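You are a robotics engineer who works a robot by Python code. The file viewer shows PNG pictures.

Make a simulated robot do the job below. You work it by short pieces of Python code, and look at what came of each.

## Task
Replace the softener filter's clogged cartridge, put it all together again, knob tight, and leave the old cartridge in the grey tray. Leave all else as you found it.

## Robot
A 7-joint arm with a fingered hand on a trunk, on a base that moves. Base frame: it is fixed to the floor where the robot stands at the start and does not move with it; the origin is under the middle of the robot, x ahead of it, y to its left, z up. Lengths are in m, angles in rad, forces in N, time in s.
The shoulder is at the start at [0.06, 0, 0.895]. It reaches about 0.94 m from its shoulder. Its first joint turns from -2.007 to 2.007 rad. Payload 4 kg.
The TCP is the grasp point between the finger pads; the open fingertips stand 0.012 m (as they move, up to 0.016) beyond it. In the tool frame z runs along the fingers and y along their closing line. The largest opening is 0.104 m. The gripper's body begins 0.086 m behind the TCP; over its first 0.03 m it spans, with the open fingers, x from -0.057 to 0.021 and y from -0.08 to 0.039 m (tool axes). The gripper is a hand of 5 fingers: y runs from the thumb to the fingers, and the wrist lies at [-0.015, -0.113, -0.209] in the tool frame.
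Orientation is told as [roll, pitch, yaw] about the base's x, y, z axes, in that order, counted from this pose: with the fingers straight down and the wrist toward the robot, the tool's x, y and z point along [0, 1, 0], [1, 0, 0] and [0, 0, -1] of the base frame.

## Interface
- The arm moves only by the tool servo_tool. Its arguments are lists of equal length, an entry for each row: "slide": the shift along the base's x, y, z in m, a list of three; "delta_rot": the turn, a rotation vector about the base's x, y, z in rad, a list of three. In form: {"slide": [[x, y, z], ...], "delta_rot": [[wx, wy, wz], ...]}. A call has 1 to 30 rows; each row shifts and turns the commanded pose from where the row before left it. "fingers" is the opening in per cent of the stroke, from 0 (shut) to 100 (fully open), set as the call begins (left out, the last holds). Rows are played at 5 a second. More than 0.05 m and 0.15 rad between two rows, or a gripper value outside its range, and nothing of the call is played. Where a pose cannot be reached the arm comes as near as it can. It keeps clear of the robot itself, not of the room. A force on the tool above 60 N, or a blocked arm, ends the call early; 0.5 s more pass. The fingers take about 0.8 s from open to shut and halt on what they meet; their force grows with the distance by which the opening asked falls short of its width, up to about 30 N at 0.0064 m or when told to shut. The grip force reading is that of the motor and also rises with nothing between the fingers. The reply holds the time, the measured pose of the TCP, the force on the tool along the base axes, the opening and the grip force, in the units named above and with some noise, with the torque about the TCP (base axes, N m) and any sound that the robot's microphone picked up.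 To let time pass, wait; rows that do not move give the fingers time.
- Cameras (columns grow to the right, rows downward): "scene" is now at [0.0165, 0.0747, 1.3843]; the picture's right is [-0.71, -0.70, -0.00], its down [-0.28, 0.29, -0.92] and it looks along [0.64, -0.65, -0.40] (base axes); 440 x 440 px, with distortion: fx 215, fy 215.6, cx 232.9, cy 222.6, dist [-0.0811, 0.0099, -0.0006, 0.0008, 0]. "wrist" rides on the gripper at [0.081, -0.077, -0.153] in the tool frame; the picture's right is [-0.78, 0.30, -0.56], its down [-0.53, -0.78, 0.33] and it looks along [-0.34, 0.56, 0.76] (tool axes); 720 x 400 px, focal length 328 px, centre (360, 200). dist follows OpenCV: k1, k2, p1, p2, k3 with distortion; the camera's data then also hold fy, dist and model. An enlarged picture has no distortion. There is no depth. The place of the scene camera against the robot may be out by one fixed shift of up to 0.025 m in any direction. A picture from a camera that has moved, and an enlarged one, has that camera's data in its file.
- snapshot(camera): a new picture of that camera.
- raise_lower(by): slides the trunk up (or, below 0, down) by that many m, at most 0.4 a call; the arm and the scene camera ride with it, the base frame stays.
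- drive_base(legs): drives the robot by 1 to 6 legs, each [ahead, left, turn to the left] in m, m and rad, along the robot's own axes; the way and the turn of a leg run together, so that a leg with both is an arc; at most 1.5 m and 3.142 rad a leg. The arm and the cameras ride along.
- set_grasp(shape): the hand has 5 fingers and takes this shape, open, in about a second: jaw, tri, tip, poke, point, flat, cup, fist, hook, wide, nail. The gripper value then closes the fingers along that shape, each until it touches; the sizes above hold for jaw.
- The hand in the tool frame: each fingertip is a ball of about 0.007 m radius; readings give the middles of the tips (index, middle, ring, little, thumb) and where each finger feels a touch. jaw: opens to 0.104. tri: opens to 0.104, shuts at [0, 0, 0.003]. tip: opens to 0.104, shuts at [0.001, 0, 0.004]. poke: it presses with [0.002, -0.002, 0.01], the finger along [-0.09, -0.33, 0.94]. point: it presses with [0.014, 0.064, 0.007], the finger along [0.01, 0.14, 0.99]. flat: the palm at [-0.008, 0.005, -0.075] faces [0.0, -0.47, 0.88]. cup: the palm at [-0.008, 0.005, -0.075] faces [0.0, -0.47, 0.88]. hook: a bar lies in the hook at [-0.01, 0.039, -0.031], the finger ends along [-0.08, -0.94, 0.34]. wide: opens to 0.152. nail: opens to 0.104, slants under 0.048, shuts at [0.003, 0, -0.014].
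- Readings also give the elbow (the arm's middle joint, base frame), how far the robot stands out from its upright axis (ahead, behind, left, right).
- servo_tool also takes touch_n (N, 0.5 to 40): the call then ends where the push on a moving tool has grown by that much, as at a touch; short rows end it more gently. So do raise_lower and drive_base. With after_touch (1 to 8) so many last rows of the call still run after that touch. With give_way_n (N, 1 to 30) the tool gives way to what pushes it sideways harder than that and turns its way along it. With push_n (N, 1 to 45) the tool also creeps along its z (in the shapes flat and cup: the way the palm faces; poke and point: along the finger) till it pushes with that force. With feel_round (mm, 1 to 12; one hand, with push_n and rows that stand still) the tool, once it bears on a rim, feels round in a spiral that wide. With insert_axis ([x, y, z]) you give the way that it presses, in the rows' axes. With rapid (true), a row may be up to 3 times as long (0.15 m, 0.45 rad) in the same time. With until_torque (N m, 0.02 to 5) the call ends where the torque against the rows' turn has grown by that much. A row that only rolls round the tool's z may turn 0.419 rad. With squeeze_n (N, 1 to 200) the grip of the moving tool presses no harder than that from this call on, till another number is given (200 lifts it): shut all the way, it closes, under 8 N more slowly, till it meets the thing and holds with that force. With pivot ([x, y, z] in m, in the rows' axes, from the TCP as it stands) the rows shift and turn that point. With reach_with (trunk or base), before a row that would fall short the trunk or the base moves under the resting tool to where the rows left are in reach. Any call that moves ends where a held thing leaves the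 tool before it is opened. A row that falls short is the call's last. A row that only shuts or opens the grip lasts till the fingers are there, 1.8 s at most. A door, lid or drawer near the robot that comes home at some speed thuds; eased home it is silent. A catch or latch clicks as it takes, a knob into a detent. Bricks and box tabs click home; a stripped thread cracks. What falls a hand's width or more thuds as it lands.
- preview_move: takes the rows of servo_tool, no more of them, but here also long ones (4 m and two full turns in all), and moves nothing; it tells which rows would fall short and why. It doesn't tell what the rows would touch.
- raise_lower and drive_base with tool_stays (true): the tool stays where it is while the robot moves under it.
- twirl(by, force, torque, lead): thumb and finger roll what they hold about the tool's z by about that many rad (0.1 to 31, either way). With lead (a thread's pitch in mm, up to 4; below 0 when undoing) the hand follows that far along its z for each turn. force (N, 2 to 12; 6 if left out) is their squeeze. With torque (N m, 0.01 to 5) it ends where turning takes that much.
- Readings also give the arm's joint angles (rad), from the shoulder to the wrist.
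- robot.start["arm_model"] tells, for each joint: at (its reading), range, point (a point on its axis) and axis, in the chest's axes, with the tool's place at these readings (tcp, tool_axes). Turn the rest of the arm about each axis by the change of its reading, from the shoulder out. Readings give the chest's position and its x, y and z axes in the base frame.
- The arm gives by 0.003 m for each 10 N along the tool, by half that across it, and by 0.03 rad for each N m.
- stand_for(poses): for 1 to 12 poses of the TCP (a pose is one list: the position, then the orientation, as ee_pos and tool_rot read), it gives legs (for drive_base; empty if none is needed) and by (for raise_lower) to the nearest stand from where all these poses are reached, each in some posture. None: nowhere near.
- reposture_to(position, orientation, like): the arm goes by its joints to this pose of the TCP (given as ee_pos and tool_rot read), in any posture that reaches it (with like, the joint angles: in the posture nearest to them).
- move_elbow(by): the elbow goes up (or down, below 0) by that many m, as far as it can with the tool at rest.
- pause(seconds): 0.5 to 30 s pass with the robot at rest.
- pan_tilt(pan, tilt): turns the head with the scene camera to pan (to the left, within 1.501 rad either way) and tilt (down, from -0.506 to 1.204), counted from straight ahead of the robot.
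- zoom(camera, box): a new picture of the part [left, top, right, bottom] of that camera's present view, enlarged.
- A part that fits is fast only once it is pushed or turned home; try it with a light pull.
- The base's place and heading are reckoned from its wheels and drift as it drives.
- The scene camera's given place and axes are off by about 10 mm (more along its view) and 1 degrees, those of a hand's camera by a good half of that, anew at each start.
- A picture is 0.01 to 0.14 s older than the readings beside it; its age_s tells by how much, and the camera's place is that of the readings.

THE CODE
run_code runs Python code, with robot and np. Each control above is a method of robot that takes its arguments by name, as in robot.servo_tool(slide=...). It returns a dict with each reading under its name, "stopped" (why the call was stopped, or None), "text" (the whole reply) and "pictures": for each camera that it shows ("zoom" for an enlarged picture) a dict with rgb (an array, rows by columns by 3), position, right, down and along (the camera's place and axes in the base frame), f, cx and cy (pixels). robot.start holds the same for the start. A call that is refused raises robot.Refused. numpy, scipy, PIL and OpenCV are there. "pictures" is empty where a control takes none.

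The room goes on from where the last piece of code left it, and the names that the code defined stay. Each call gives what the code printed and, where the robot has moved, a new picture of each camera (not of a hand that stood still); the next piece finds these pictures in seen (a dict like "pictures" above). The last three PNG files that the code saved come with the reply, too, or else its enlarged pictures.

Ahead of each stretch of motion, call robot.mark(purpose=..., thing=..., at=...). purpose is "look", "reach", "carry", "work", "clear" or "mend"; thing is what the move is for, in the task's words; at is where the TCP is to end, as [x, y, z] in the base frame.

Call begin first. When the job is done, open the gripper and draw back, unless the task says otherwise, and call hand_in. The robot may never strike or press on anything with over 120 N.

Request:
begin()

```text
The code runs in /workdir/runs/start0.
clock: 0.0
ee_pos: [0.3101, -0.3625, 1.161]
tool_rot: [0.001, -0.002, 0.003]
wrist_force: [-1.6, -0.7, 0.0]
torque: [-0.01, -0.02, -0.01]
opening: 0.1034
grip_force: 0.1
shape: jaw
fingertips: [[0.0058, 0.0581, 0.0027], [-0.0103, 0.0585, 0.0047], [-0.0279, 0.0589, 0.0], [-0.0431, 0.057, -0.0188], [-0.0003, -0.0583, 0.002]]
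joint angles: [0.843, 0.304, -0.567, 0.913, 0.803, 1.751, -1.134]
elbow: [0.1302, -0.0799, 1.2292]
trunk travel left (down, up): [-0.475, 0.515]
robot x, y, heading: [0.0005, -0.0021, -0.001]
stands out: [0.386, 0.279, 0.279, 0.429]
chest position: [-0.009, 0.0092, 0.8968]
chest axes: [[1.0, 0.0001, 0.0099], [0.0, 0.9999, -0.01], [-0.0099, 0.01, 0.9999]]
head pan, tilt: [-0.794, 0.426]
at 0 s; pictures: scene, wrist
```

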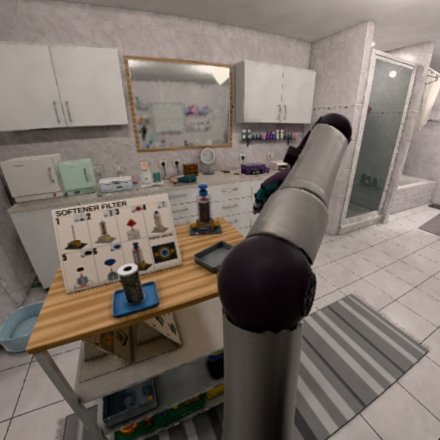

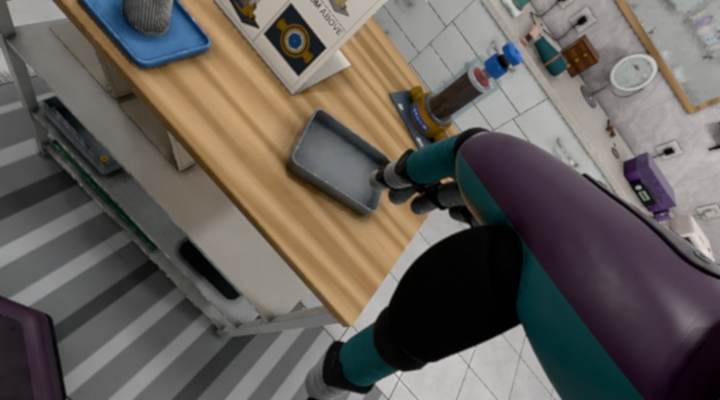

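```python
from PIL import Image
print(robot.start.keys())
print(robot.start['arm_model'])
for k,v in robot.start['pictures'].items():
    print(k,{a:b for a,b in v.items() if a!='rgb'})
z=robot.zoom(camera='scene',box=[45,185,190,300])
print(z['text'])
print({a:b for a,b in z['pictures']['zoom'].items() if a!='rgb'}, z['pictures']['zoom']['rgb'].shape)
z=robot.zoom(camera='scene',box=[170,170,250,250])
z=robot.zoom(camera='scene',box=[95,250,175,330])
```

```text
dict_keys(['stopped', 'text', 'clock', 'ee_pos', 'tool_rot', 'wrist_force', 'torque', 'opening', 'grip_force', 'shape', 'fingertips', 'joint angles', 'elbow', 'trunk travel left (down, up)', 'robot x, y, heading', 'stands out', 'chest position', 'chest axes', 'head pan, tilt', 'pictures', 'arm_model'])
{'at': [0.8423, 0.30351, -0.56688, 0.91333, 0.80372, 1.75109, -1.13394], 'range': [[-1.95477, 1.95477], [-0.31416, 2.70526], [-2.56563, 2.56563], [0.03491, 2.6529], [-2.86234, 2.86234], [-2.00713, 2.00713], [-3.00197, 3.00197]], 'point': [[0.0679, -0.0079, -0.1021], [0.0689, -0.0089, -0.0021], [0.0908, -0.0334, 0.0977], [0.1418, -0.0904, 0.3304], [0.1678, -0.191, 0.3721], [0.2232, -0.4048, 0.4607], [0.2643, -0.4037, 0.4041]], 'axis': [[-0.0099, 0.01, -0.9999], [0.7462, 0.6657, -0.0007], [0.2084, -0.2326, 0.95], [0.969, 0.1808, -0.1683], [0.2324, -0.8985, 0.3724], [0.733, 0.4134, 0.5402], [0.5874, 0.016, -0.8092]], 'slides': [False, False, False, False, False, False, False], 'tcp': [0.3328, -0.3857, 0.2498], 'tool_axes': [[-0.0009, 0.9998, 0.0192], [0.9998, 0.0012, -0.018], [-0.018, 0.0192, -0.9997]]}
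scene {'position': array([0.0165, 0.0747, 1.3843]), 'right': array([-7.137e-01, -7.005e-01, -1.000e-04]), 'down': array([-0.2802,  0.2856, -0.9165]), 'along': array([ 0.642 , -0.654 , -0.4001]), 'f': 215.0, 'cx': 232.9, 'cy': 222.6, 'fy': 215.6, 'dist': array([-0.0811,  0.0099, -0.0006,  0.0008,  0.    ]), 'model': 'radial', 'age_s': 0.024}
wrist {'position': array([ 0.2333, -0.282 ,  1.3149]), 'right': array([ 0.2954, -0.7753,  0.5583]), 'down': array([-0.7753, -0.536 , -0.334 ]), 'along': array([ 0.5582, -0.3341, -0.7594]), 'f': 328.1, 'cx': 360.0, 'cy': 200.0, 'age_s': 0.035}
2.74 times; it has an f, cx and cy of its own
{'position': array([0.0165, 0.0747, 1.3843]), 'right': array([-7.137e-01, -7.005e-01, -1.000e-04]), 'down': array([-0.2802,  0.2856, -0.9165]), 'along': array([ 0.642 , -0.654 , -0.4001]), 'f': 589.6, 'cx': 558.0, 'cy': 160.0, 'age_s': 0.024} (440, 440, 3)
at 0 s; pictures: 002_zoom.png, 003_zoom.png, 004_zoom.png
```

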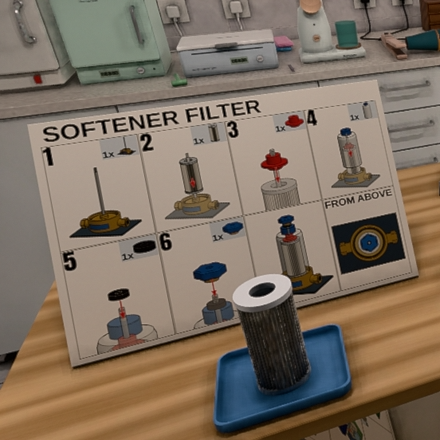

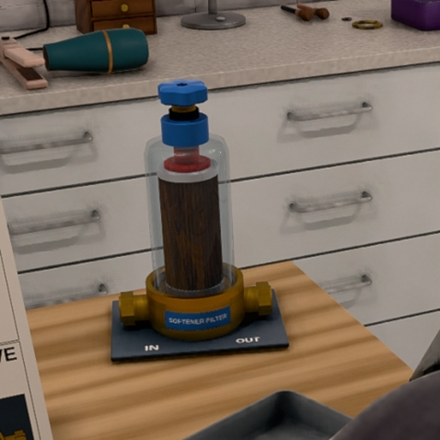

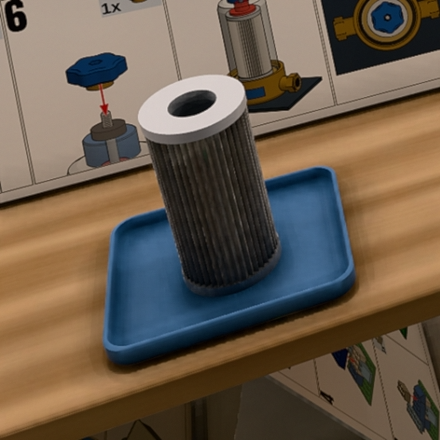

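```python
def zs(cam,box,name=None,scale=2):
    z=robot.zoom(camera=cam,box=box)
    p=z['pictures']['zoom']
    if name:
        im=Image.fromarray(p['rgb'])
        im=im.resize((im.width*scale,im.height*scale),Image.LANCZOS)
        im.save(name)
    return p
a=zs('scene',[50,200,120,270],'a.png')
b=zs('scene',[108,192,178,262],'b.png')
c=zs('scene',[56,232,126,302],'c.png')
```

```text
at 0 s; pictures: a.png, b.png, c.png
```

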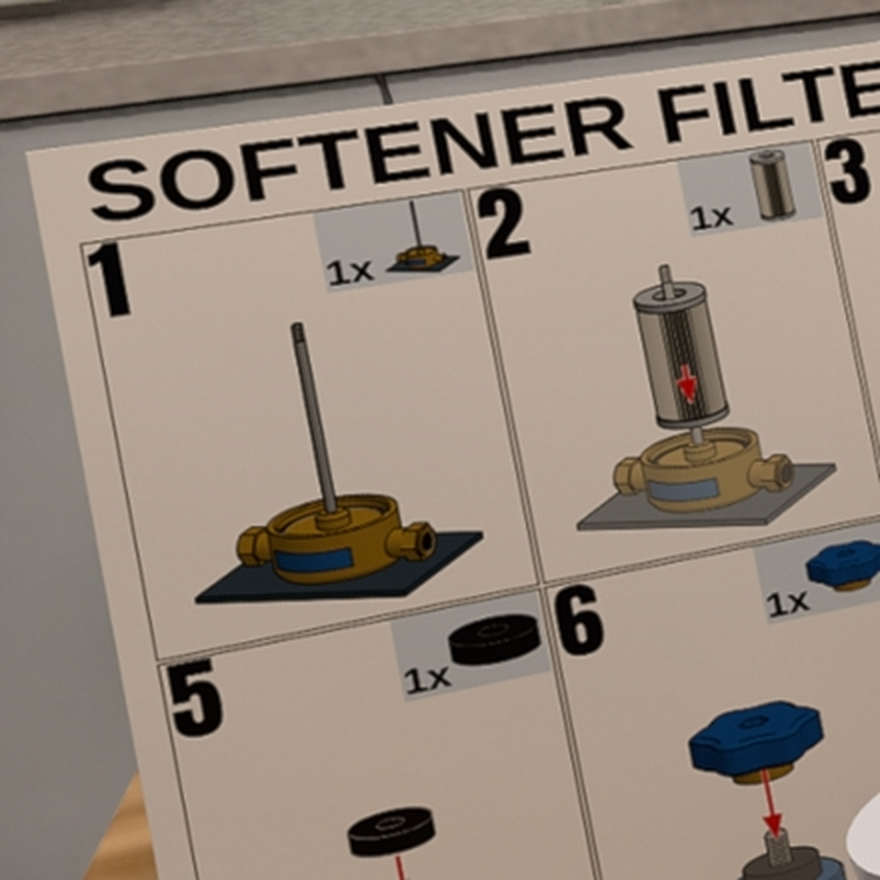

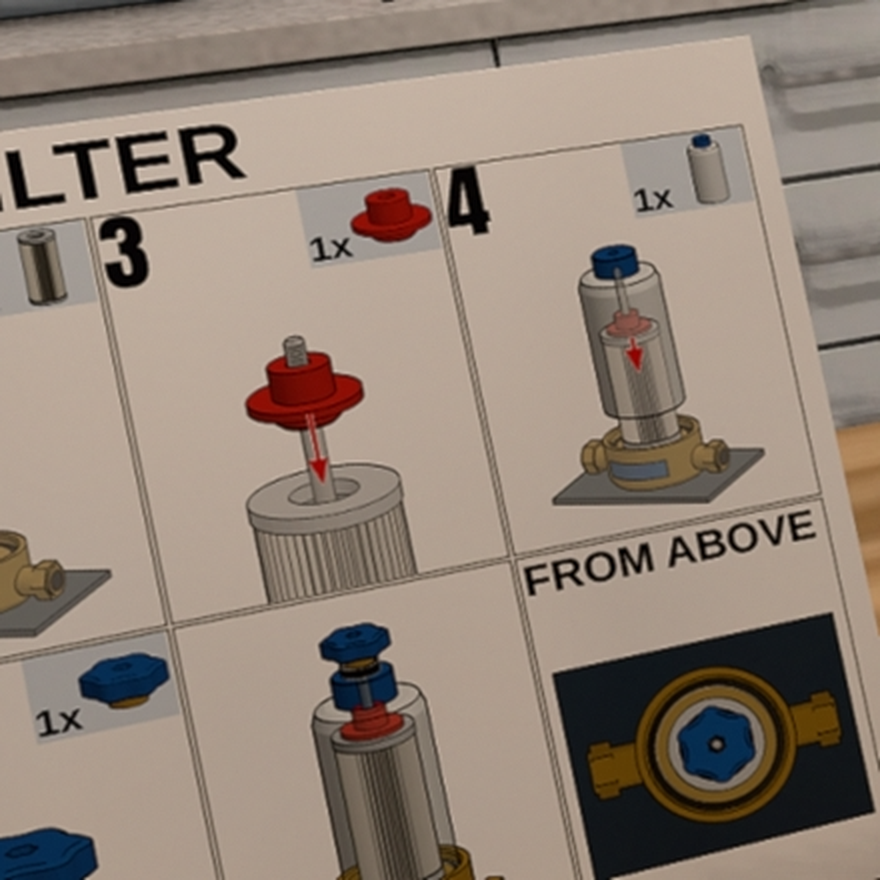

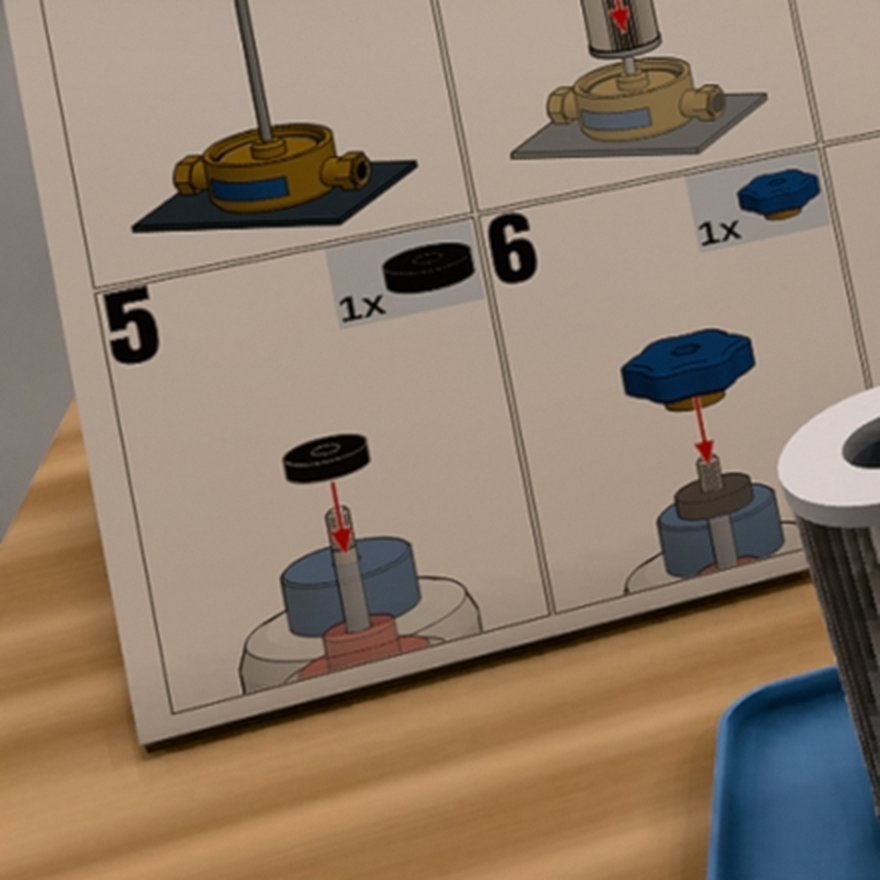

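```python
a=zs('scene',[115,220,185,290],'a.png')
b=zs('scene',[180,178,240,238],'b.png')
c=zs('scene',[60,290,220,440],'c.png')
```

```text
at 0 s; pictures: a.png, b.png, c.png
```

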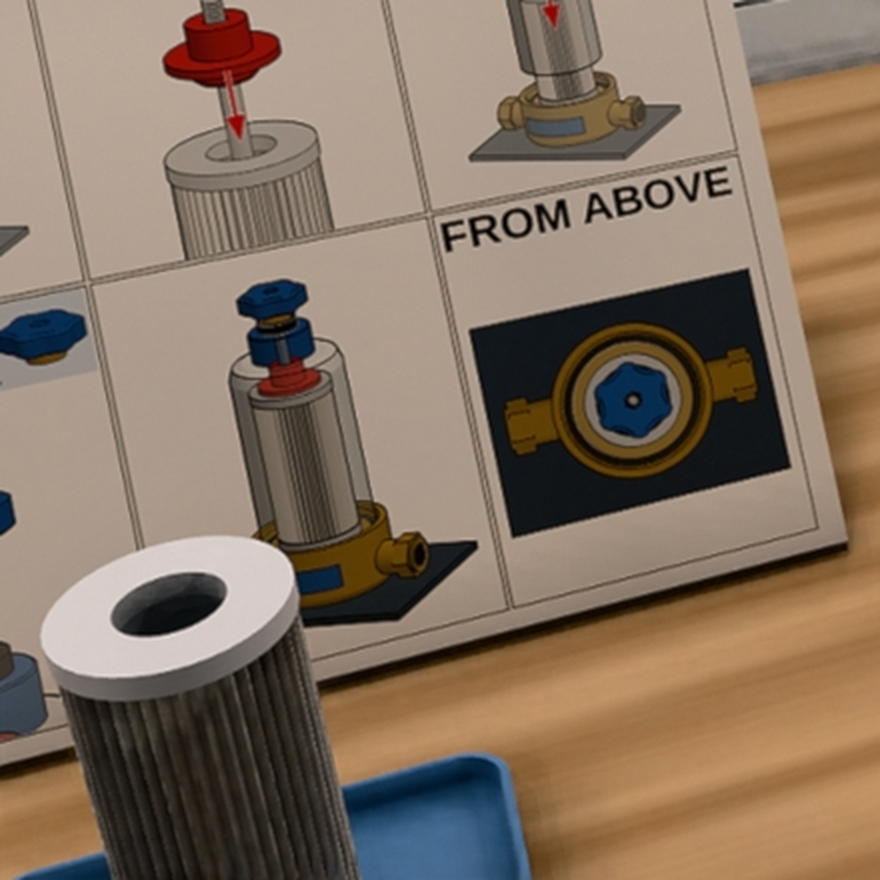

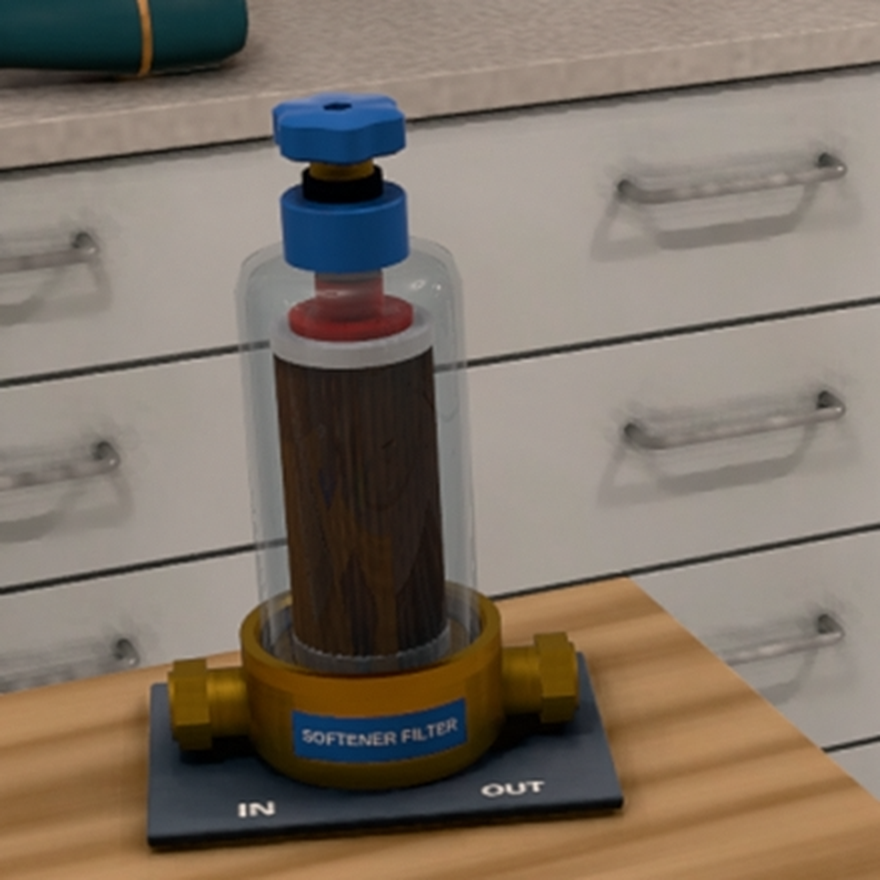

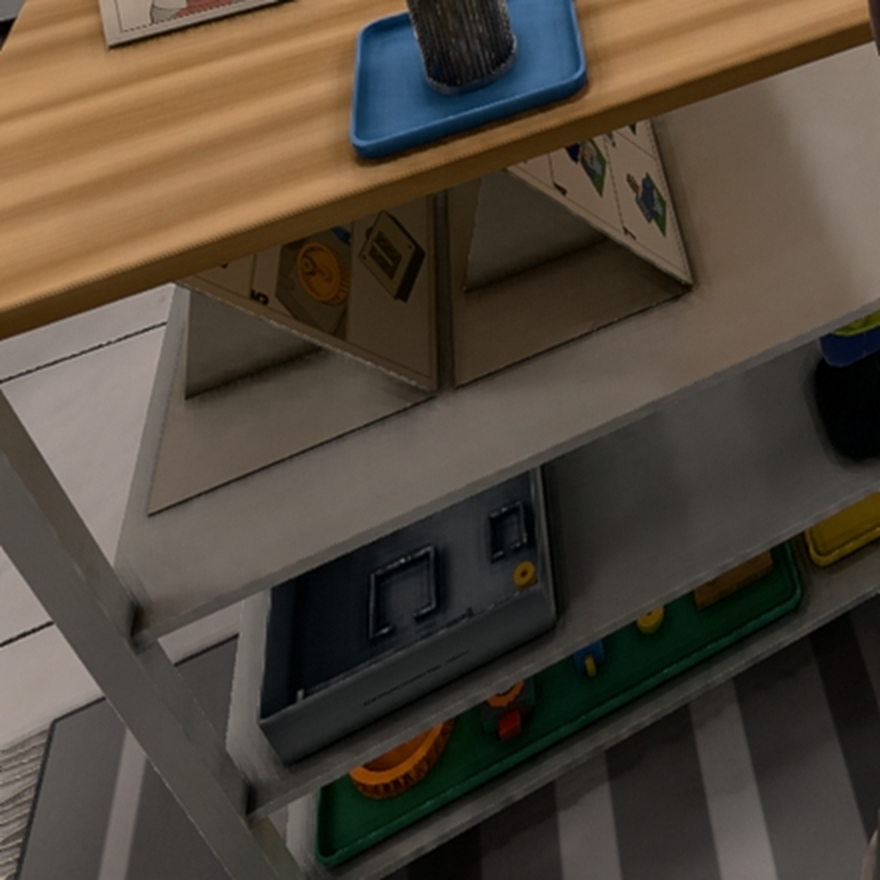

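```python
W1=zs('wrist',[380,20,540,160],'a.png')
W2=zs('wrist',[270,90,410,230],'b.png')
W3=zs('wrist',[70,0,230,90],'c.png')
for p in (W1,W2,W3): print({a:b for a,b in p.items() if a!='rgb'},p['rgb'].shape)
```

```text
{'position': array([ 0.2333, -0.282 ,  1.3149]), 'right': array([ 0.2954, -0.7753,  0.5583]), 'down': array([-0.7753, -0.536 , -0.334 ]), 'along': array([ 0.5582, -0.3341, -0.7594]), 'f': 937.4, 'cx': 74.3, 'cy': 514.3, 'age_s': 0.035} (400, 720, 3)
{'position': array([ 0.2333, -0.282 ,  1.3149]), 'right': array([ 0.2954, -0.7753,  0.5583]), 'down': array([-0.7753, -0.536 , -0.334 ]), 'along': array([ 0.5582, -0.3341, -0.7594]), 'f': 937.4, 'cx': 417.1, 'cy': 314.3, 'age_s': 0.035} (400, 720, 3)
{'position': array([ 0.2333, -0.282 ,  1.3149]), 'right': array([ 0.2954, -0.7753,  0.5583]), 'down': array([-0.7753, -0.536 , -0.334 ]), 'along': array([ 0.5582, -0.3341, -0.7594]), 'f': 1458.1, 'cx': 1293.3, 'cy': 888.9, 'age_s': 0.035} (400, 720, 3)
at 0 s; pictures: a.png, b.png, c.png
```

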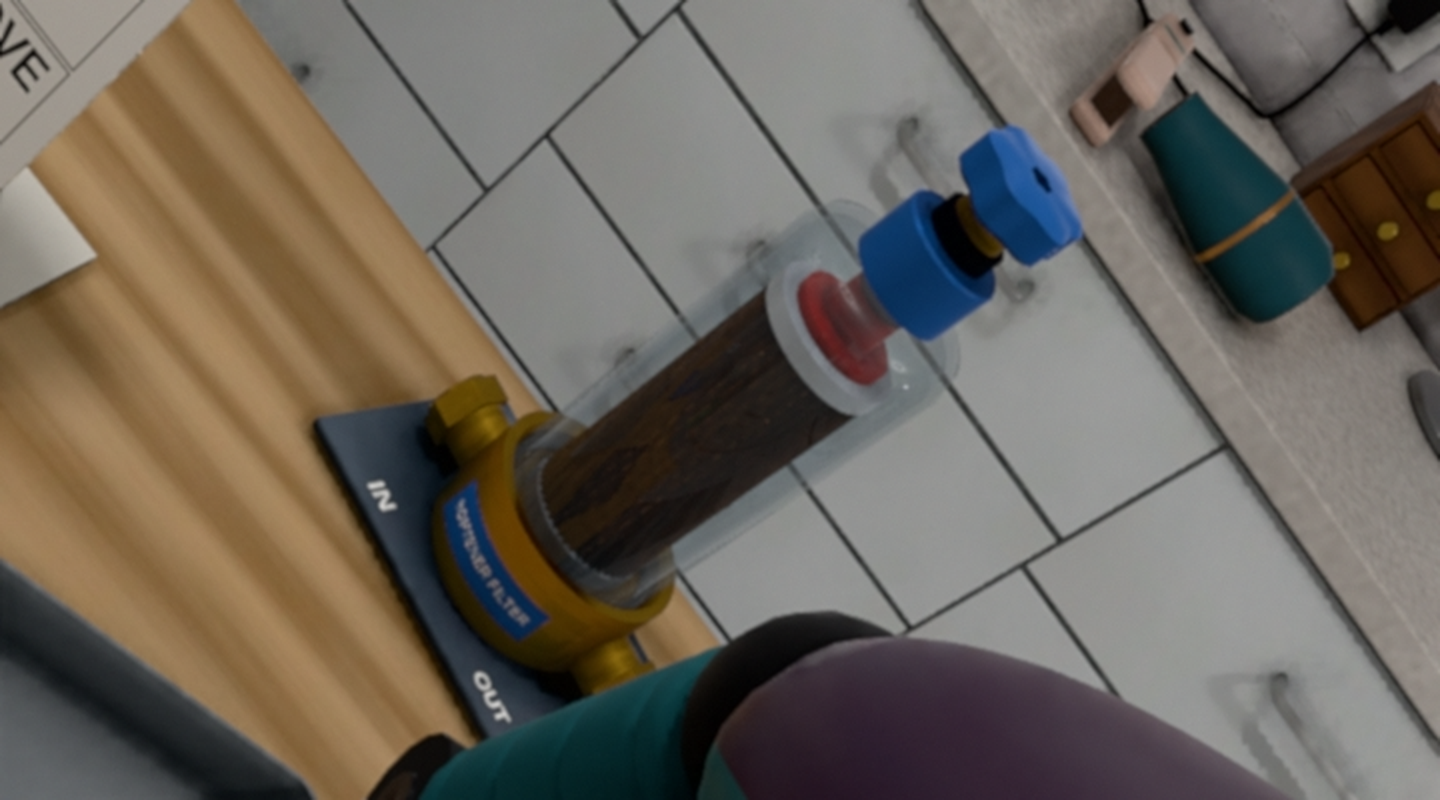

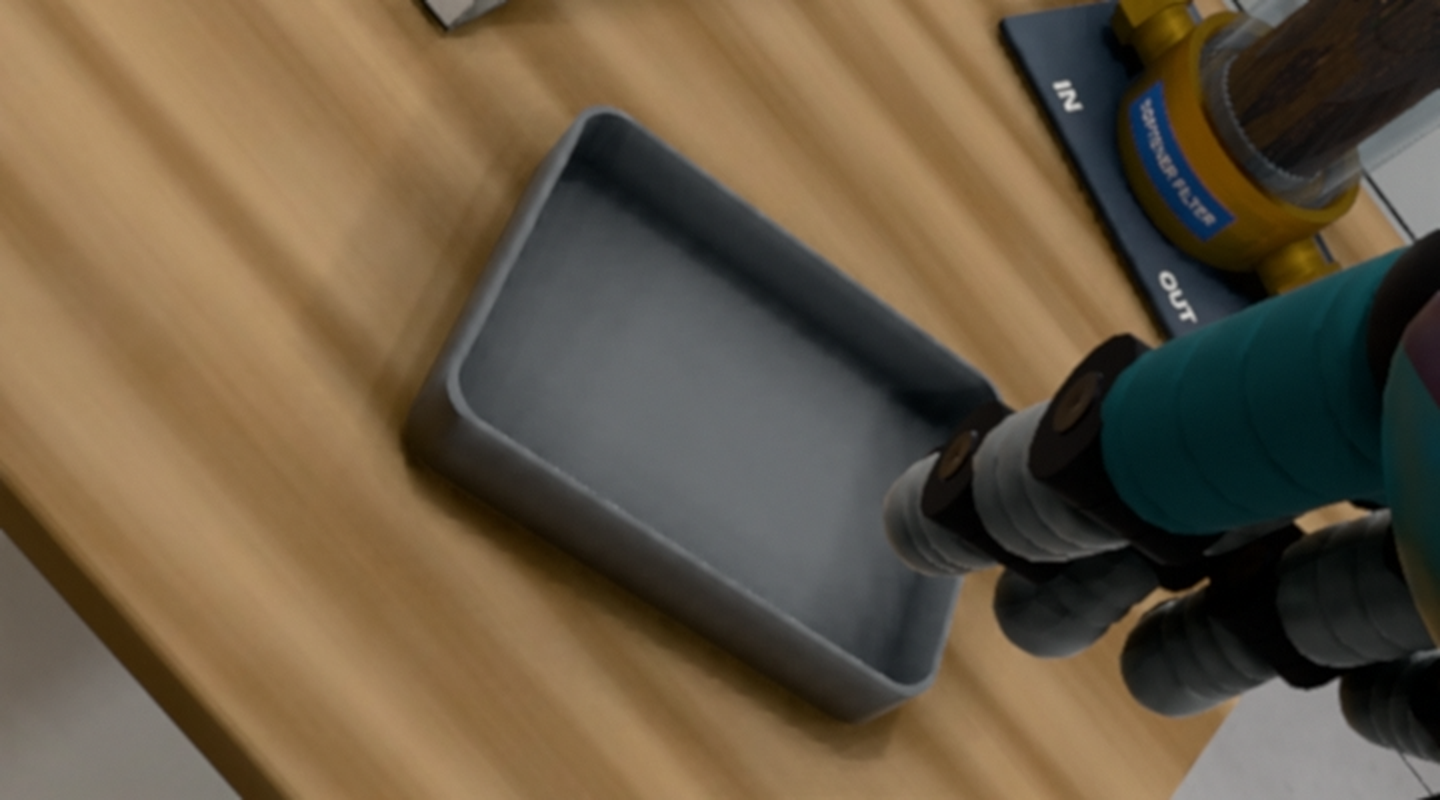

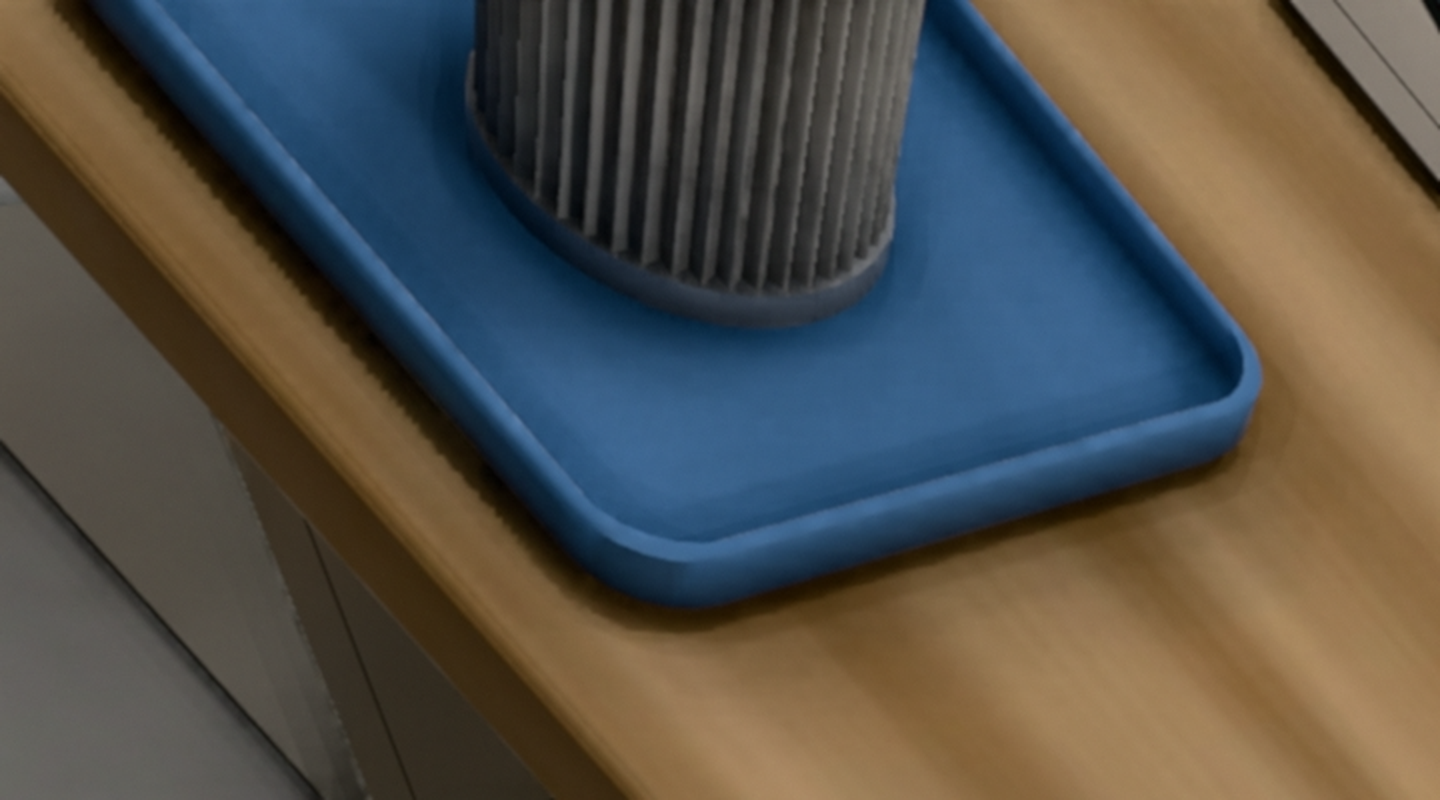

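```python
def ray(p,u,v,s=1):
    u=(u+0.5)/s-0.5 if False else u/s
    v=v/s
    d=p['along']+p['right']*(u-p['cx'])/p['f']+p['down']*(v-p['cy'])/p.get('fy',p['f'])
    return np.array(p['position']),d/np.linalg.norm(d)
def tri(*rays):
    A=np.zeros((3,3));b=np.zeros(3)
    for o,d in rays:
        M=np.eye(3)-np.outer(d,d);A+=M;b+=M@o
    x=np.linalg.solve(A,b)
    return x,[float(np.linalg.norm(np.cross(x-o,d))) for o,d in rays]
def onz(r,z):
    o,d=r;return o+d*(z-o[2])/d[2]
def proj(p,X,s=1):
    q=np.array(X)-p['position'];z=q@p['along']
    return np.array([p['cx']+p['f']*(q@p['right'])/z,p['cy']+p.get('fy',p['f'])*(q@p['down'])/z])*s
np.set_printoptions(precision=4,suppress=True,linewidth=150)
S1=b
print('knob top',tri(ray(S1,338,105,2),ray(W1,1042,179,2)))
print('plate corner',tri(ray(S1,149,838,2),ray(W1,317,422,2)))
print('IN',tri(ray(S1,256,809,2),ray(W1,381,496,2)))
print('OUT',tri(ray(S1,513,789,2),ray(W1,491,697,2)))
S2=zs('scene',[170,225,250,305],'a.png')
S3=zs('scene',[95,250,175,330],'b.png')
S4=zs('scene',[10,200,260,400],'c.png')
```

```text
knob top (array([ 0.803 , -0.5301,  1.138 ]), [0.008162022632129727, 0.008162022632129467])
plate corner (array([ 0.8002, -0.4356,  0.9144]), [0.006224747440701163, 0.006224747440700905])
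IN (array([ 0.7834, -0.4667,  0.9202]), [0.005939918096716156, 0.005939918096716367])
OUT (array([ 0.728 , -0.5303,  0.9256]), [0.004791327903195395, 0.004791327903195206])
at 0 s; pictures: a.png, b.png, c.png
```

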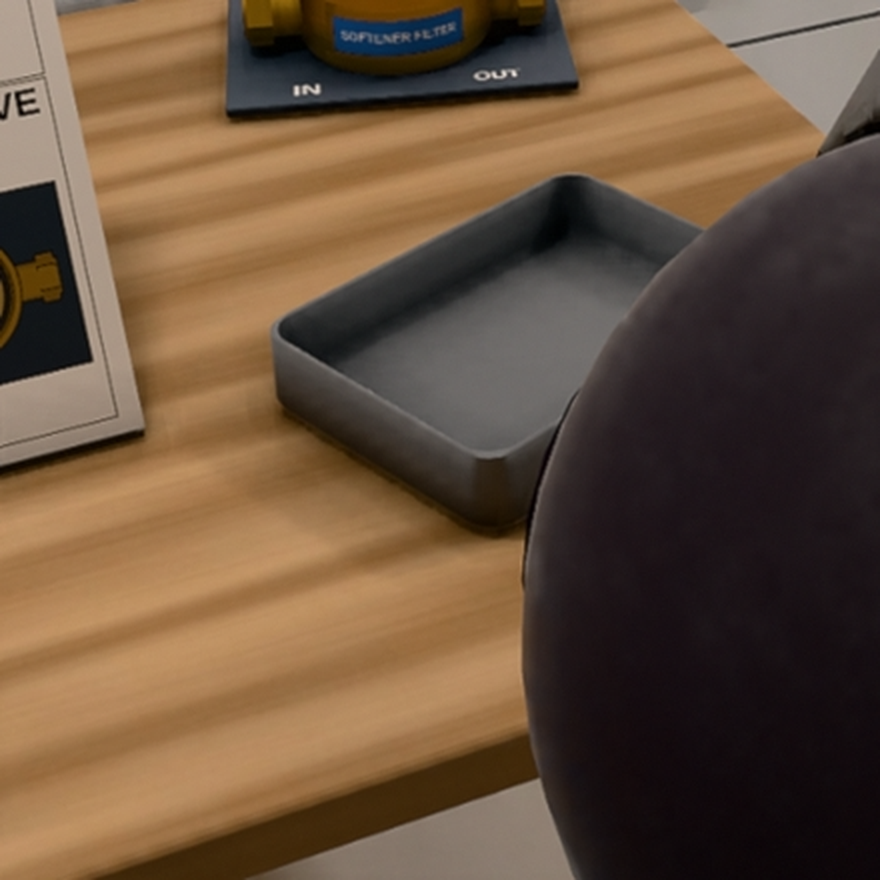

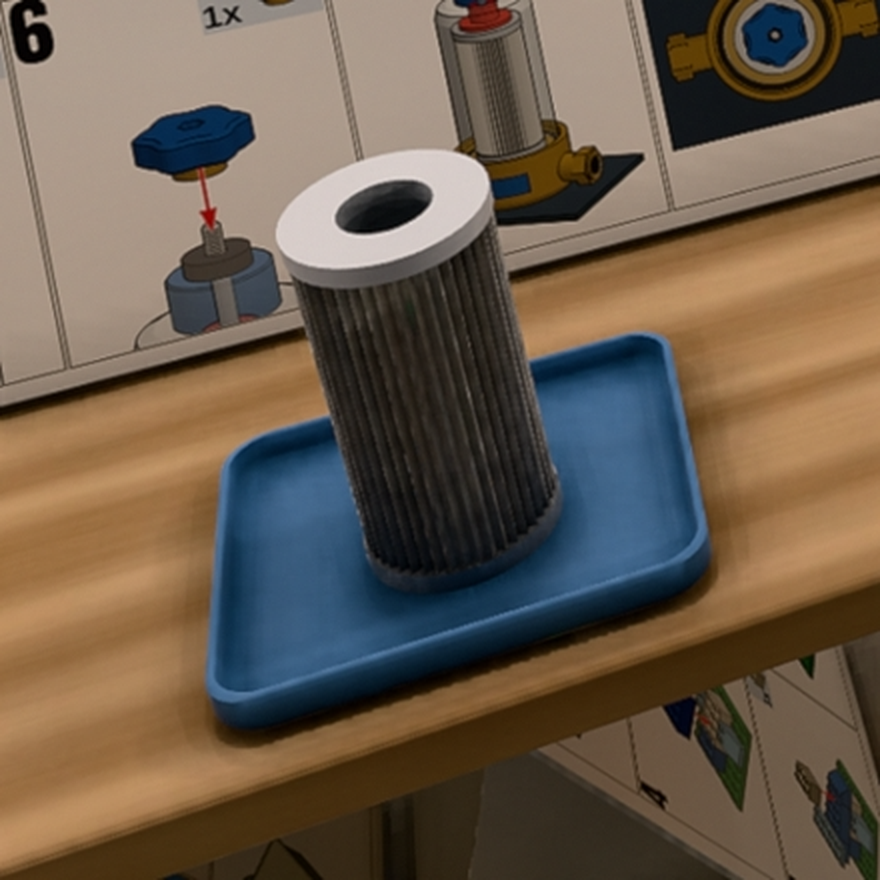

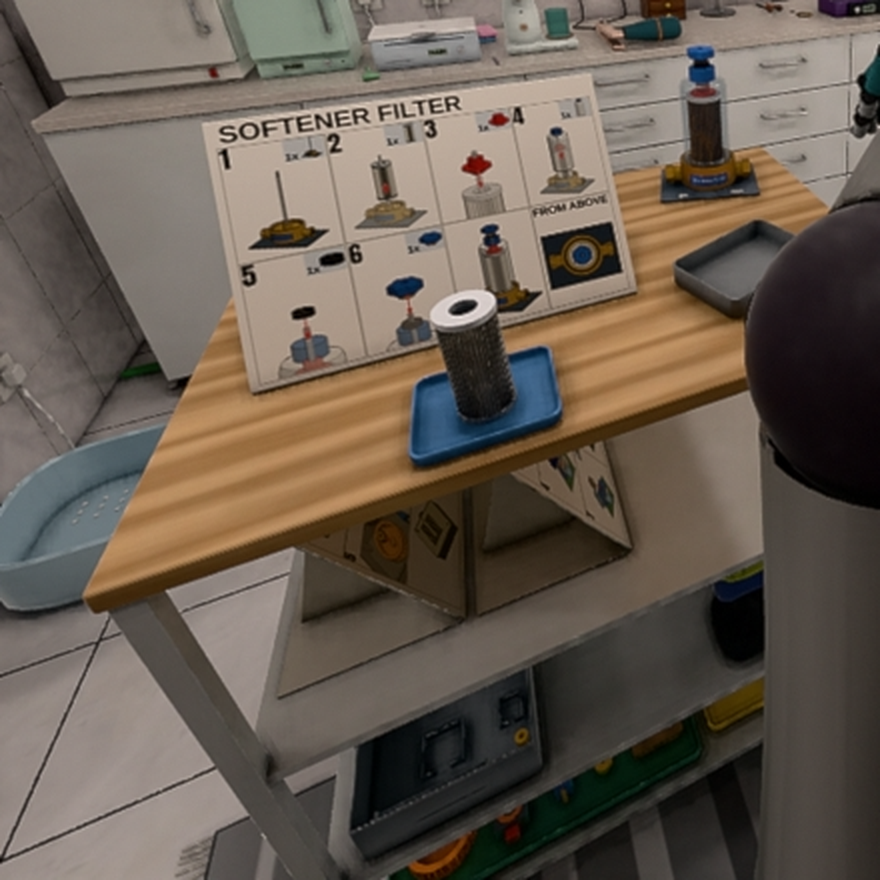

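```python
W0=robot.start['pictures']['wrist']
print('grey far-left top',tri(ray(S2,275,328,2),ray(W2,601,110,2)))
print('grey near-left top',tri(ray(S2,490,457,2),ray(W2,450,385,2)))
print('grey near-left bot',tri(ray(S2,495,531,2),ray(W2,405,445,2)))
print('card corner',tri(ray(S2,144,433,2),ray(W2,447,29,2)))
print('blue near right top',tri(ray(S3,705,555,2),ray(W3,650,550,2)))
print('blue far right top',tri(ray(S3,660,338,2),ray(W3,1255,380,2)))
for zt in (0.89,0.90,0.91):
  print(zt)
  for n,(u,v) in dict(tbl_nl=(84,598),tbl_fr=(757,149),tbl_n=(745,376),card_l=(253,392),card_r=(636,293),blue_nl=(415,466),blue_nr=(562,418),cart=(486,402),tbl_l=(233,298)).items():
    print(' ',n,onz(ray(S4,u,v,2),zt))
  for n,(u,v) in dict(tbl_nr=(347,326),tbl_r=(420,227),tbl_far=(378,20),tbl_n=(60,0),cardback=(352,66),cardr=(293,95),cart=(147,14)).items():
    print('  W',n,onz(ray(W0,u,v,1),zt))
```

```text
grey far-left top (array([ 0.617 , -0.3273,  0.9352]), [0.0032286979800540015, 0.003228697980054004])
grey near-left top (array([ 0.5067, -0.3301,  0.9359]), [0.00021674263281738066, 0.0002167426328174302])
grey near-left bot (array([ 0.5062, -0.3315,  0.9052]), [0.00116875554677412, 0.0011687555467741909])
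card corner (array([ 0.6375, -0.2824,  0.9028]), [0.0031952540754810665, 0.003195254075480974])
blue near right top (array([ 0.5167, -0.1147,  0.9075]), [2.3149691057946657e-05, 2.3149691057800327e-05])
blue far right top (array([ 0.6119, -0.1501,  0.9104]), [0.0017010623899056283, 0.0017010623899053495])
0.89
  tbl_nl [0.6182 0.2175 0.89  ]
  tbl_fr [ 0.9074 -0.7329  0.89  ]
  tbl_n [ 0.4434 -0.2871  0.89  ]
  card_l [0.7927 0.0892 0.89  ]
  card_r [ 0.6592 -0.2911  0.89  ]
  blue_nl [0.5706 0.003  0.89  ]
  blue_nr [ 0.5286 -0.1195  0.89  ]
  cart [ 0.6044 -0.0755  0.89  ]
  tbl_l [1.0176 0.0761 0.89  ]
  W tbl_nr [ 0.3495 -0.5198  0.89  ]
  W tbl_r [ 0.5736 -0.6046  0.89  ]
  W tbl_far [ 1.012  -0.3463  0.89  ]
  W tbl_n [ 0.5364 -0.0025  0.89  ]
  W cardback [ 0.8124 -0.3463  0.89  ]
  W cardr [ 0.6468 -0.2844  0.89  ]
  W cart [ 0.6005 -0.0664  0.89  ]
0.9
  tbl_nl [0.606  0.2146 0.9   ]
  tbl_fr [ 0.8893 -0.7166  0.9   ]
  tbl_n [ 0.4348 -0.2798  0.9   ]
  card_l [0.777  0.0889 0.9   ]
  card_r [ 0.6462 -0.2837  0.9   ]
  blue_nl [0.5594 0.0044 0.9   ]
  blue_nr [ 0.5183 -0.1156  0.9   ]
  cart [ 0.5925 -0.0725  0.9   ]
  tbl_l [0.9973 0.076  0.9   ]
  W tbl_nr [ 0.3467 -0.5142  0.9   ]
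  W tbl_r [ 0.5656 -0.5971  0.9   ]
  W tbl_far [ 0.9936 -0.3448  0.9   ]
  W tbl_n [ 0.5293 -0.009   0.9   ]
  W cardback [ 0.7988 -0.3448  0.9   ]
  W cardr [ 0.6371 -0.2843  0.9   ]
  W cart [ 0.5919 -0.0715  0.9   ]
0.91
  tbl_nl [0.5938 0.2117 0.91  ]
  tbl_fr [ 0.8713 -0.7003  0.91  ]
  tbl_n [ 0.4261 -0.2725  0.91  ]
  card_l [0.7613 0.0886 0.91  ]
  card_r [ 0.6332 -0.2763  0.91  ]
  blue_nl [0.5482 0.0059 0.91  ]
  blue_nr [ 0.5079 -0.1117  0.91  ]
  cart [ 0.5806 -0.0695  0.91  ]
  tbl_l [0.9771 0.076  0.91  ]
  W tbl_nr [ 0.344  -0.5086  0.91  ]
  W tbl_r [ 0.5576 -0.5895  0.91  ]
  W tbl_far [ 0.9753 -0.3433  0.91  ]
  W tbl_n [ 0.5222 -0.0156  0.91  ]
  W cardback [ 0.7851 -0.3432  0.91  ]
  W cardr [ 0.6274 -0.2842  0.91  ]
  W cart [ 0.5832 -0.0766  0.91  ]
at 0 s; pictures: none, as the robot has not moved
```

```python
from scipy.spatial.transform import Rotation as Ro
from scipy.optimize import least_squares
am=robot.start['arm_model']
A0=np.array(robot.start['chest axes']).T; c0=np.array(robot.start['chest position'])
# untilted robot-frame model
PT=np.array([c0+A0@np.array(p) for p in am['point']]); AX=np.array([A0@np.array(a) for a in am['axis']]); AX/=np.linalg.norm(AX,axis=1)[:,None]
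TCP0=c0+A0@np.array(am['tcp']); RT0=A0@np.array(am['tool_axes']).T; RT0=Ro.from_matrix(RT0).as_matrix()
Q0=np.array(am['at']); RNG=np.array(am['range'])
print(PT,TCP0,RT0)
def fk(q):
    R=np.eye(3);t=np.zeros(3);pts=[]
    for i in range(7):
        pts.append(R@PT[i]+t)
        Ri=Ro.from_rotvec(AX[i]*(q[i]-Q0[i])).as_matrix()
        t=t+R@(PT[i]-Ri@PT[i]);R=R@Ri
    return R@TCP0+t,R@RT0,np.array(pts)
RD=np.array([[0,1,0],[1,0,0],[0,0,-1.]]).T
def Rof(rpy): return Ro.from_euler('xyz',rpy).as_matrix()@RD
def rpyof(R): return Ro.from_matrix(R@RD.T).as_euler('xyz')
def Rz(a): return Ro.from_rotvec([0,0,a]).as_matrix()
def ik(p,R,q0,w=0.02):
    def f(q):
        P,Rr,_=fk(q)
        return np.r_[(P-p)*10,Ro.from_matrix(Rr@R.T).as_rotvec()*3,w*(q-q0)]
    s=least_squares(f,np.clip(q0,RNG[:,0]+1e-3,RNG[:,1]-1e-3),bounds=(RNG[:,0],RNG[:,1]),max_nfev=60)
    return s.x,np.linalg.norm(s.fun[:6])
# stack heights from scene zoom
F=np.array([0.80,-0.528])
def zax(p,u,v,s=2,F=F,dr=0):
    o,d=ray(p,u,v,s); h=np.linalg.norm(F-o[:2])+dr
    return o[2]+d[2]*h/np.linalg.norm(d[:2])
dist=lambda z:(np.r_[F,z]-S1['position'])@S1['along']
for n,(u,v,wpx) in dict(knobtop=(338,105,132),knobbot=(340,147,132),washtop=(342,172,81),collartop=(344,199,127),collarbot=(347,255,127),flange=(351,312,124),carttop=(353,324,162),bowlsh=(352,285,230),basetop=(371,628,262),basebot=(375,735,250)).items():
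    z=zax(S1,u,v);print(n,round(z,4),'dia',round(wpx/2/S1['f']*dist(z),4))
cn=onz(ray(S3,463,530,2),0.903);print(cn, 'top',zax(S3,384,207,2,cn[:2]))
```

```text
[[ 0.0599  0.0003  0.7955]
 [ 0.0599  0.0003  0.8955]
 [ 0.0808 -0.0232  0.9957]
 [ 0.1295 -0.0779  1.2295]
 [ 0.1551 -0.178   1.2724]
 [ 0.2096 -0.3909  1.3637]
 [ 0.2513 -0.3904  1.3075]] [ 0.3213 -0.3739  1.1537] [[-0.0011  1.     -0.0081]
 [ 1.      0.0011  0.0092]
 [ 0.0092 -0.0081 -0.9999]]
knobtop 1.147 dia 0.0419
knobbot 1.1334 dia 0.0421
washtop 1.1252 dia 0.0259
collartop 1.1164 dia 0.0408
collarbot 1.0978 dia 0.0411
flange 1.0785 dia 0.0404
carttop 1.0744 dia 0.0529
bowlsh 1.0876 dia 0.0747
basetop 0.9665 dia 0.0892
basebot 0.9264 dia 0.0864
[ 0.583  -0.0702  0.903 ] top 1.0209608950486297
at 0 s; pictures: none, as the robot has not moved
```

```python
tn=np.array([0.942,-0.335]);tl=np.array([0.335,0.942]);corner=np.array([0.347,-0.514])
def tf(d,l): return corner+d*tn+l*tl
def Rtilt(yaw,th):
    # top-down hand, turned about its closing line so that tool +x rises by th
    R=Rz(yaw)@RD
    return R@Ro.from_rotvec([0,th,0]).as_matrix()
print(Rtilt(0,1.5708))
def toR(stand,h,p,R):
    x,y,a=stand
    return Rz(-a)@(np.array(p)-[x,y,h]),Rz(-a)@R
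def sweep(stand,h,p,yaws,q0,th=0):
    out=[];q=q0
    for y in yaws:
        pp,RR=toR(stand,h,p,Rtilt(y,th));q,e=ik(pp,RR,q)
        if e>0.01: q,e=ik(pp,RR,q)
        out.append((y,e,q,fk(q)[2][3]))
    return out
for name,st in dict(front=(*tf(-0.335,0.16),-0.342),side=(*tf(0.15,-0.335),0.9)).items():
  b=np.arctan2(F[1]-st[1],F[0]-st[0]);print(name,st,b,np.linalg.norm(F-st[:2]))
  for h in (0.3,0.4):
    for sg in (1,-1):
      o=sweep(st,h,[*F,1.13],b+sg*np.arange(0,2.9,0.2),Q0)
      ok=[x for x in o if x[1]<0.01]
      print(h,sg,round(ok[-1][0]-b,2) if ok else None,ok[-1][2] if ok else None,ok[-1][3] if ok else None)
print(robot.stand_for(poses=[[0.80,-0.528,1.13,0,0,-0.4],[0.80,-0.528,1.33,0,0,-0.4],[0.80,-0.528,1.13,0,0,0.7],[0.80,-0.528,1.13,0,0,-1.4],[0.53,-0.23,0.91,0,0,-0.3]])['text'])
```

```text
[[ 0.  1.  0.]
 [-0.  0.  1.]
 [ 1.  0.  0.]]
front (np.float64(0.08502999999999997), np.float64(-0.25105500000000003), -0.342) -0.36955553192084034 0.7667337438283254
0.3 1 1.0 [ 0.1266  1.1374 -0.2615  0.4561  0.8527  1.3511 -1.2861] [ 0.3751 -0.0399  1.0424]
0.3 -1 -1.4 [-0.2298  1.3253 -1.214   0.2072  0.5303  1.6398  1.3815] [0.3905 0.0775 0.9805]
0.4 1 1.2 [ 0.159   1.3449 -0.2032  0.3315  0.8462  1.3876 -1.4918] [ 0.3967 -0.0538  0.9738]
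0.4 -1 -1.4 [-0.3454  1.444  -1.2979  0.4455  0.637   1.4349  1.3901] [0.3867 0.1178 0.9397]
side (np.float64(0.37607499999999994), np.float64(-0.87982), 0.9) 0.692715107190891 0.550899008916335
0.3 1 2.8 [ 0.277   0.8614  0.02    0.9523  0.1697  1.9479 -2.8398] [ 0.3154 -0.0725  1.1234]
0.3 -1 -2.8 [-0.3354  1.0928 -1.1702  1.0106  0.5197  2.0071  2.358 ] [0.3534 0.1025 1.0564]
0.4 1 2.8 [ 0.3936  0.9903  0.2543  1.0434  0.0042  1.7365 -2.778 ] [ 0.3302 -0.1121  1.0874]
0.4 -1 -2.8 [-0.407   1.4254 -1.4738  1.0985  0.8991  1.9784  2.2243] [0.378  0.1373 0.9462]
legs: [[0.15, -0.3, 0.0]]
by: 0.4
at 0 s; pictures: scene, wrist
```

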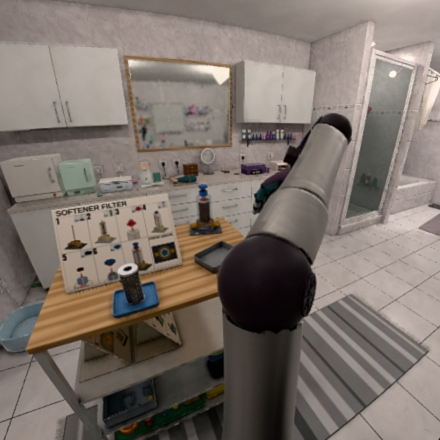

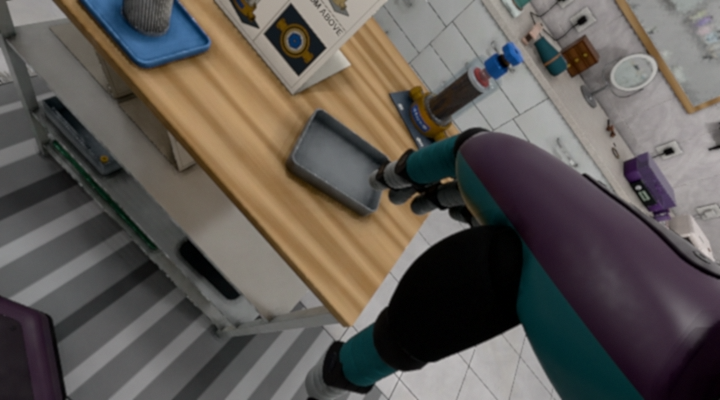

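```python
Wb=zs('wrist',[0,200,360,400],'a.png')
for z in (0.15,0.25,0.35):
    print(z,[onz(ray(W0,u,v),z)[:2] for u,v in [(0,298),(48,316),(62,400)]])
Sb=zs('scene',[220,220,440,440],'b.png')
st=(*tf(0.17,-0.35),1.22);print(st)
for nm,p,yaw,th in [('new',[0.585,-0.07,1.0],1.22,0.9),('new',[0.585,-0.07,1.0],1.5,0.9),('tray',[0.56,-0.41,1.0],1.4,0.9),('old',[*F,1.04],1.0,0.9),('oldup',[*F,1.26],1.0,0.9),('bowlup',[*F,1.33],0.8,0),('bowlpark',[*tf(0.5,0.3),1.07],0.8,0),('small',[*tf(0.29,0.15),0.905],0.8,0)]:
    pp,RR=toR(st,0.35,p,Rtilt(yaw,th));q,e=ik(pp,RR,Q0);q,e=ik(pp,RR,q);print(nm,round(e,4),q,fk(q)[2][3]+[0,0,0.35])
```

```text
0.15 [array([0.2353, 0.0002]), array([ 0.2359, -0.1053]), array([ 0.0885, -0.2477])]
0.25 [array([ 0.2351, -0.0241]), array([ 0.2357, -0.1205]), array([ 0.101 , -0.2506])]
0.35 [array([ 0.2349, -0.0483]), array([ 0.2355, -0.1356]), array([ 0.1134, -0.2536])]
(np.float64(0.38988999999999996), np.float64(-0.90065), 1.22)
new 0.0 [ 0.0879  1.5829 -0.0991  0.3485  1.2909  0.8486 -0.4807] [ 0.4085 -0.0305  1.2412]
new 0.3451 [ 0.1232  1.7282 -0.1536  0.0349  1.241   1.0977 -0.441 ] [ 0.403  -0.0423  1.1905]
tray 0.0 [ 0.3506  0.9766 -0.12    1.786   1.5509  1.1222 -1.577 ] [ 0.3323 -0.0994  1.4414]
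old 0.0 [ 0.7722  0.9889 -0.2619  1.556   1.4424  1.2901 -1.3608] [ 0.2693 -0.2038  1.4378]
oldup 0.0 [ 0.6994  0.5749 -0.3673  1.5149  1.2731  1.4413 -0.9231] [ 0.2055 -0.1223  1.5392]
bowlup 0.0 [ 0.2656  0.1417 -0.3885  1.591   0.2544  0.7977 -0.3327] [ 0.1077 -0.0128  1.592 ]
bowlpark 0.0 [ 0.2318  0.9503 -0.5454  1.2608  1.0136  0.5165 -0.7885] [ 0.3371 -0.0652  1.4489]
small 0.0 [ 0.4559  0.9366  0.2305  2.0412  0.4293 -0.5219 -0.4089] [ 0.3131 -0.124   1.4528]
at 0 s; pictures: a.png, b.png
```

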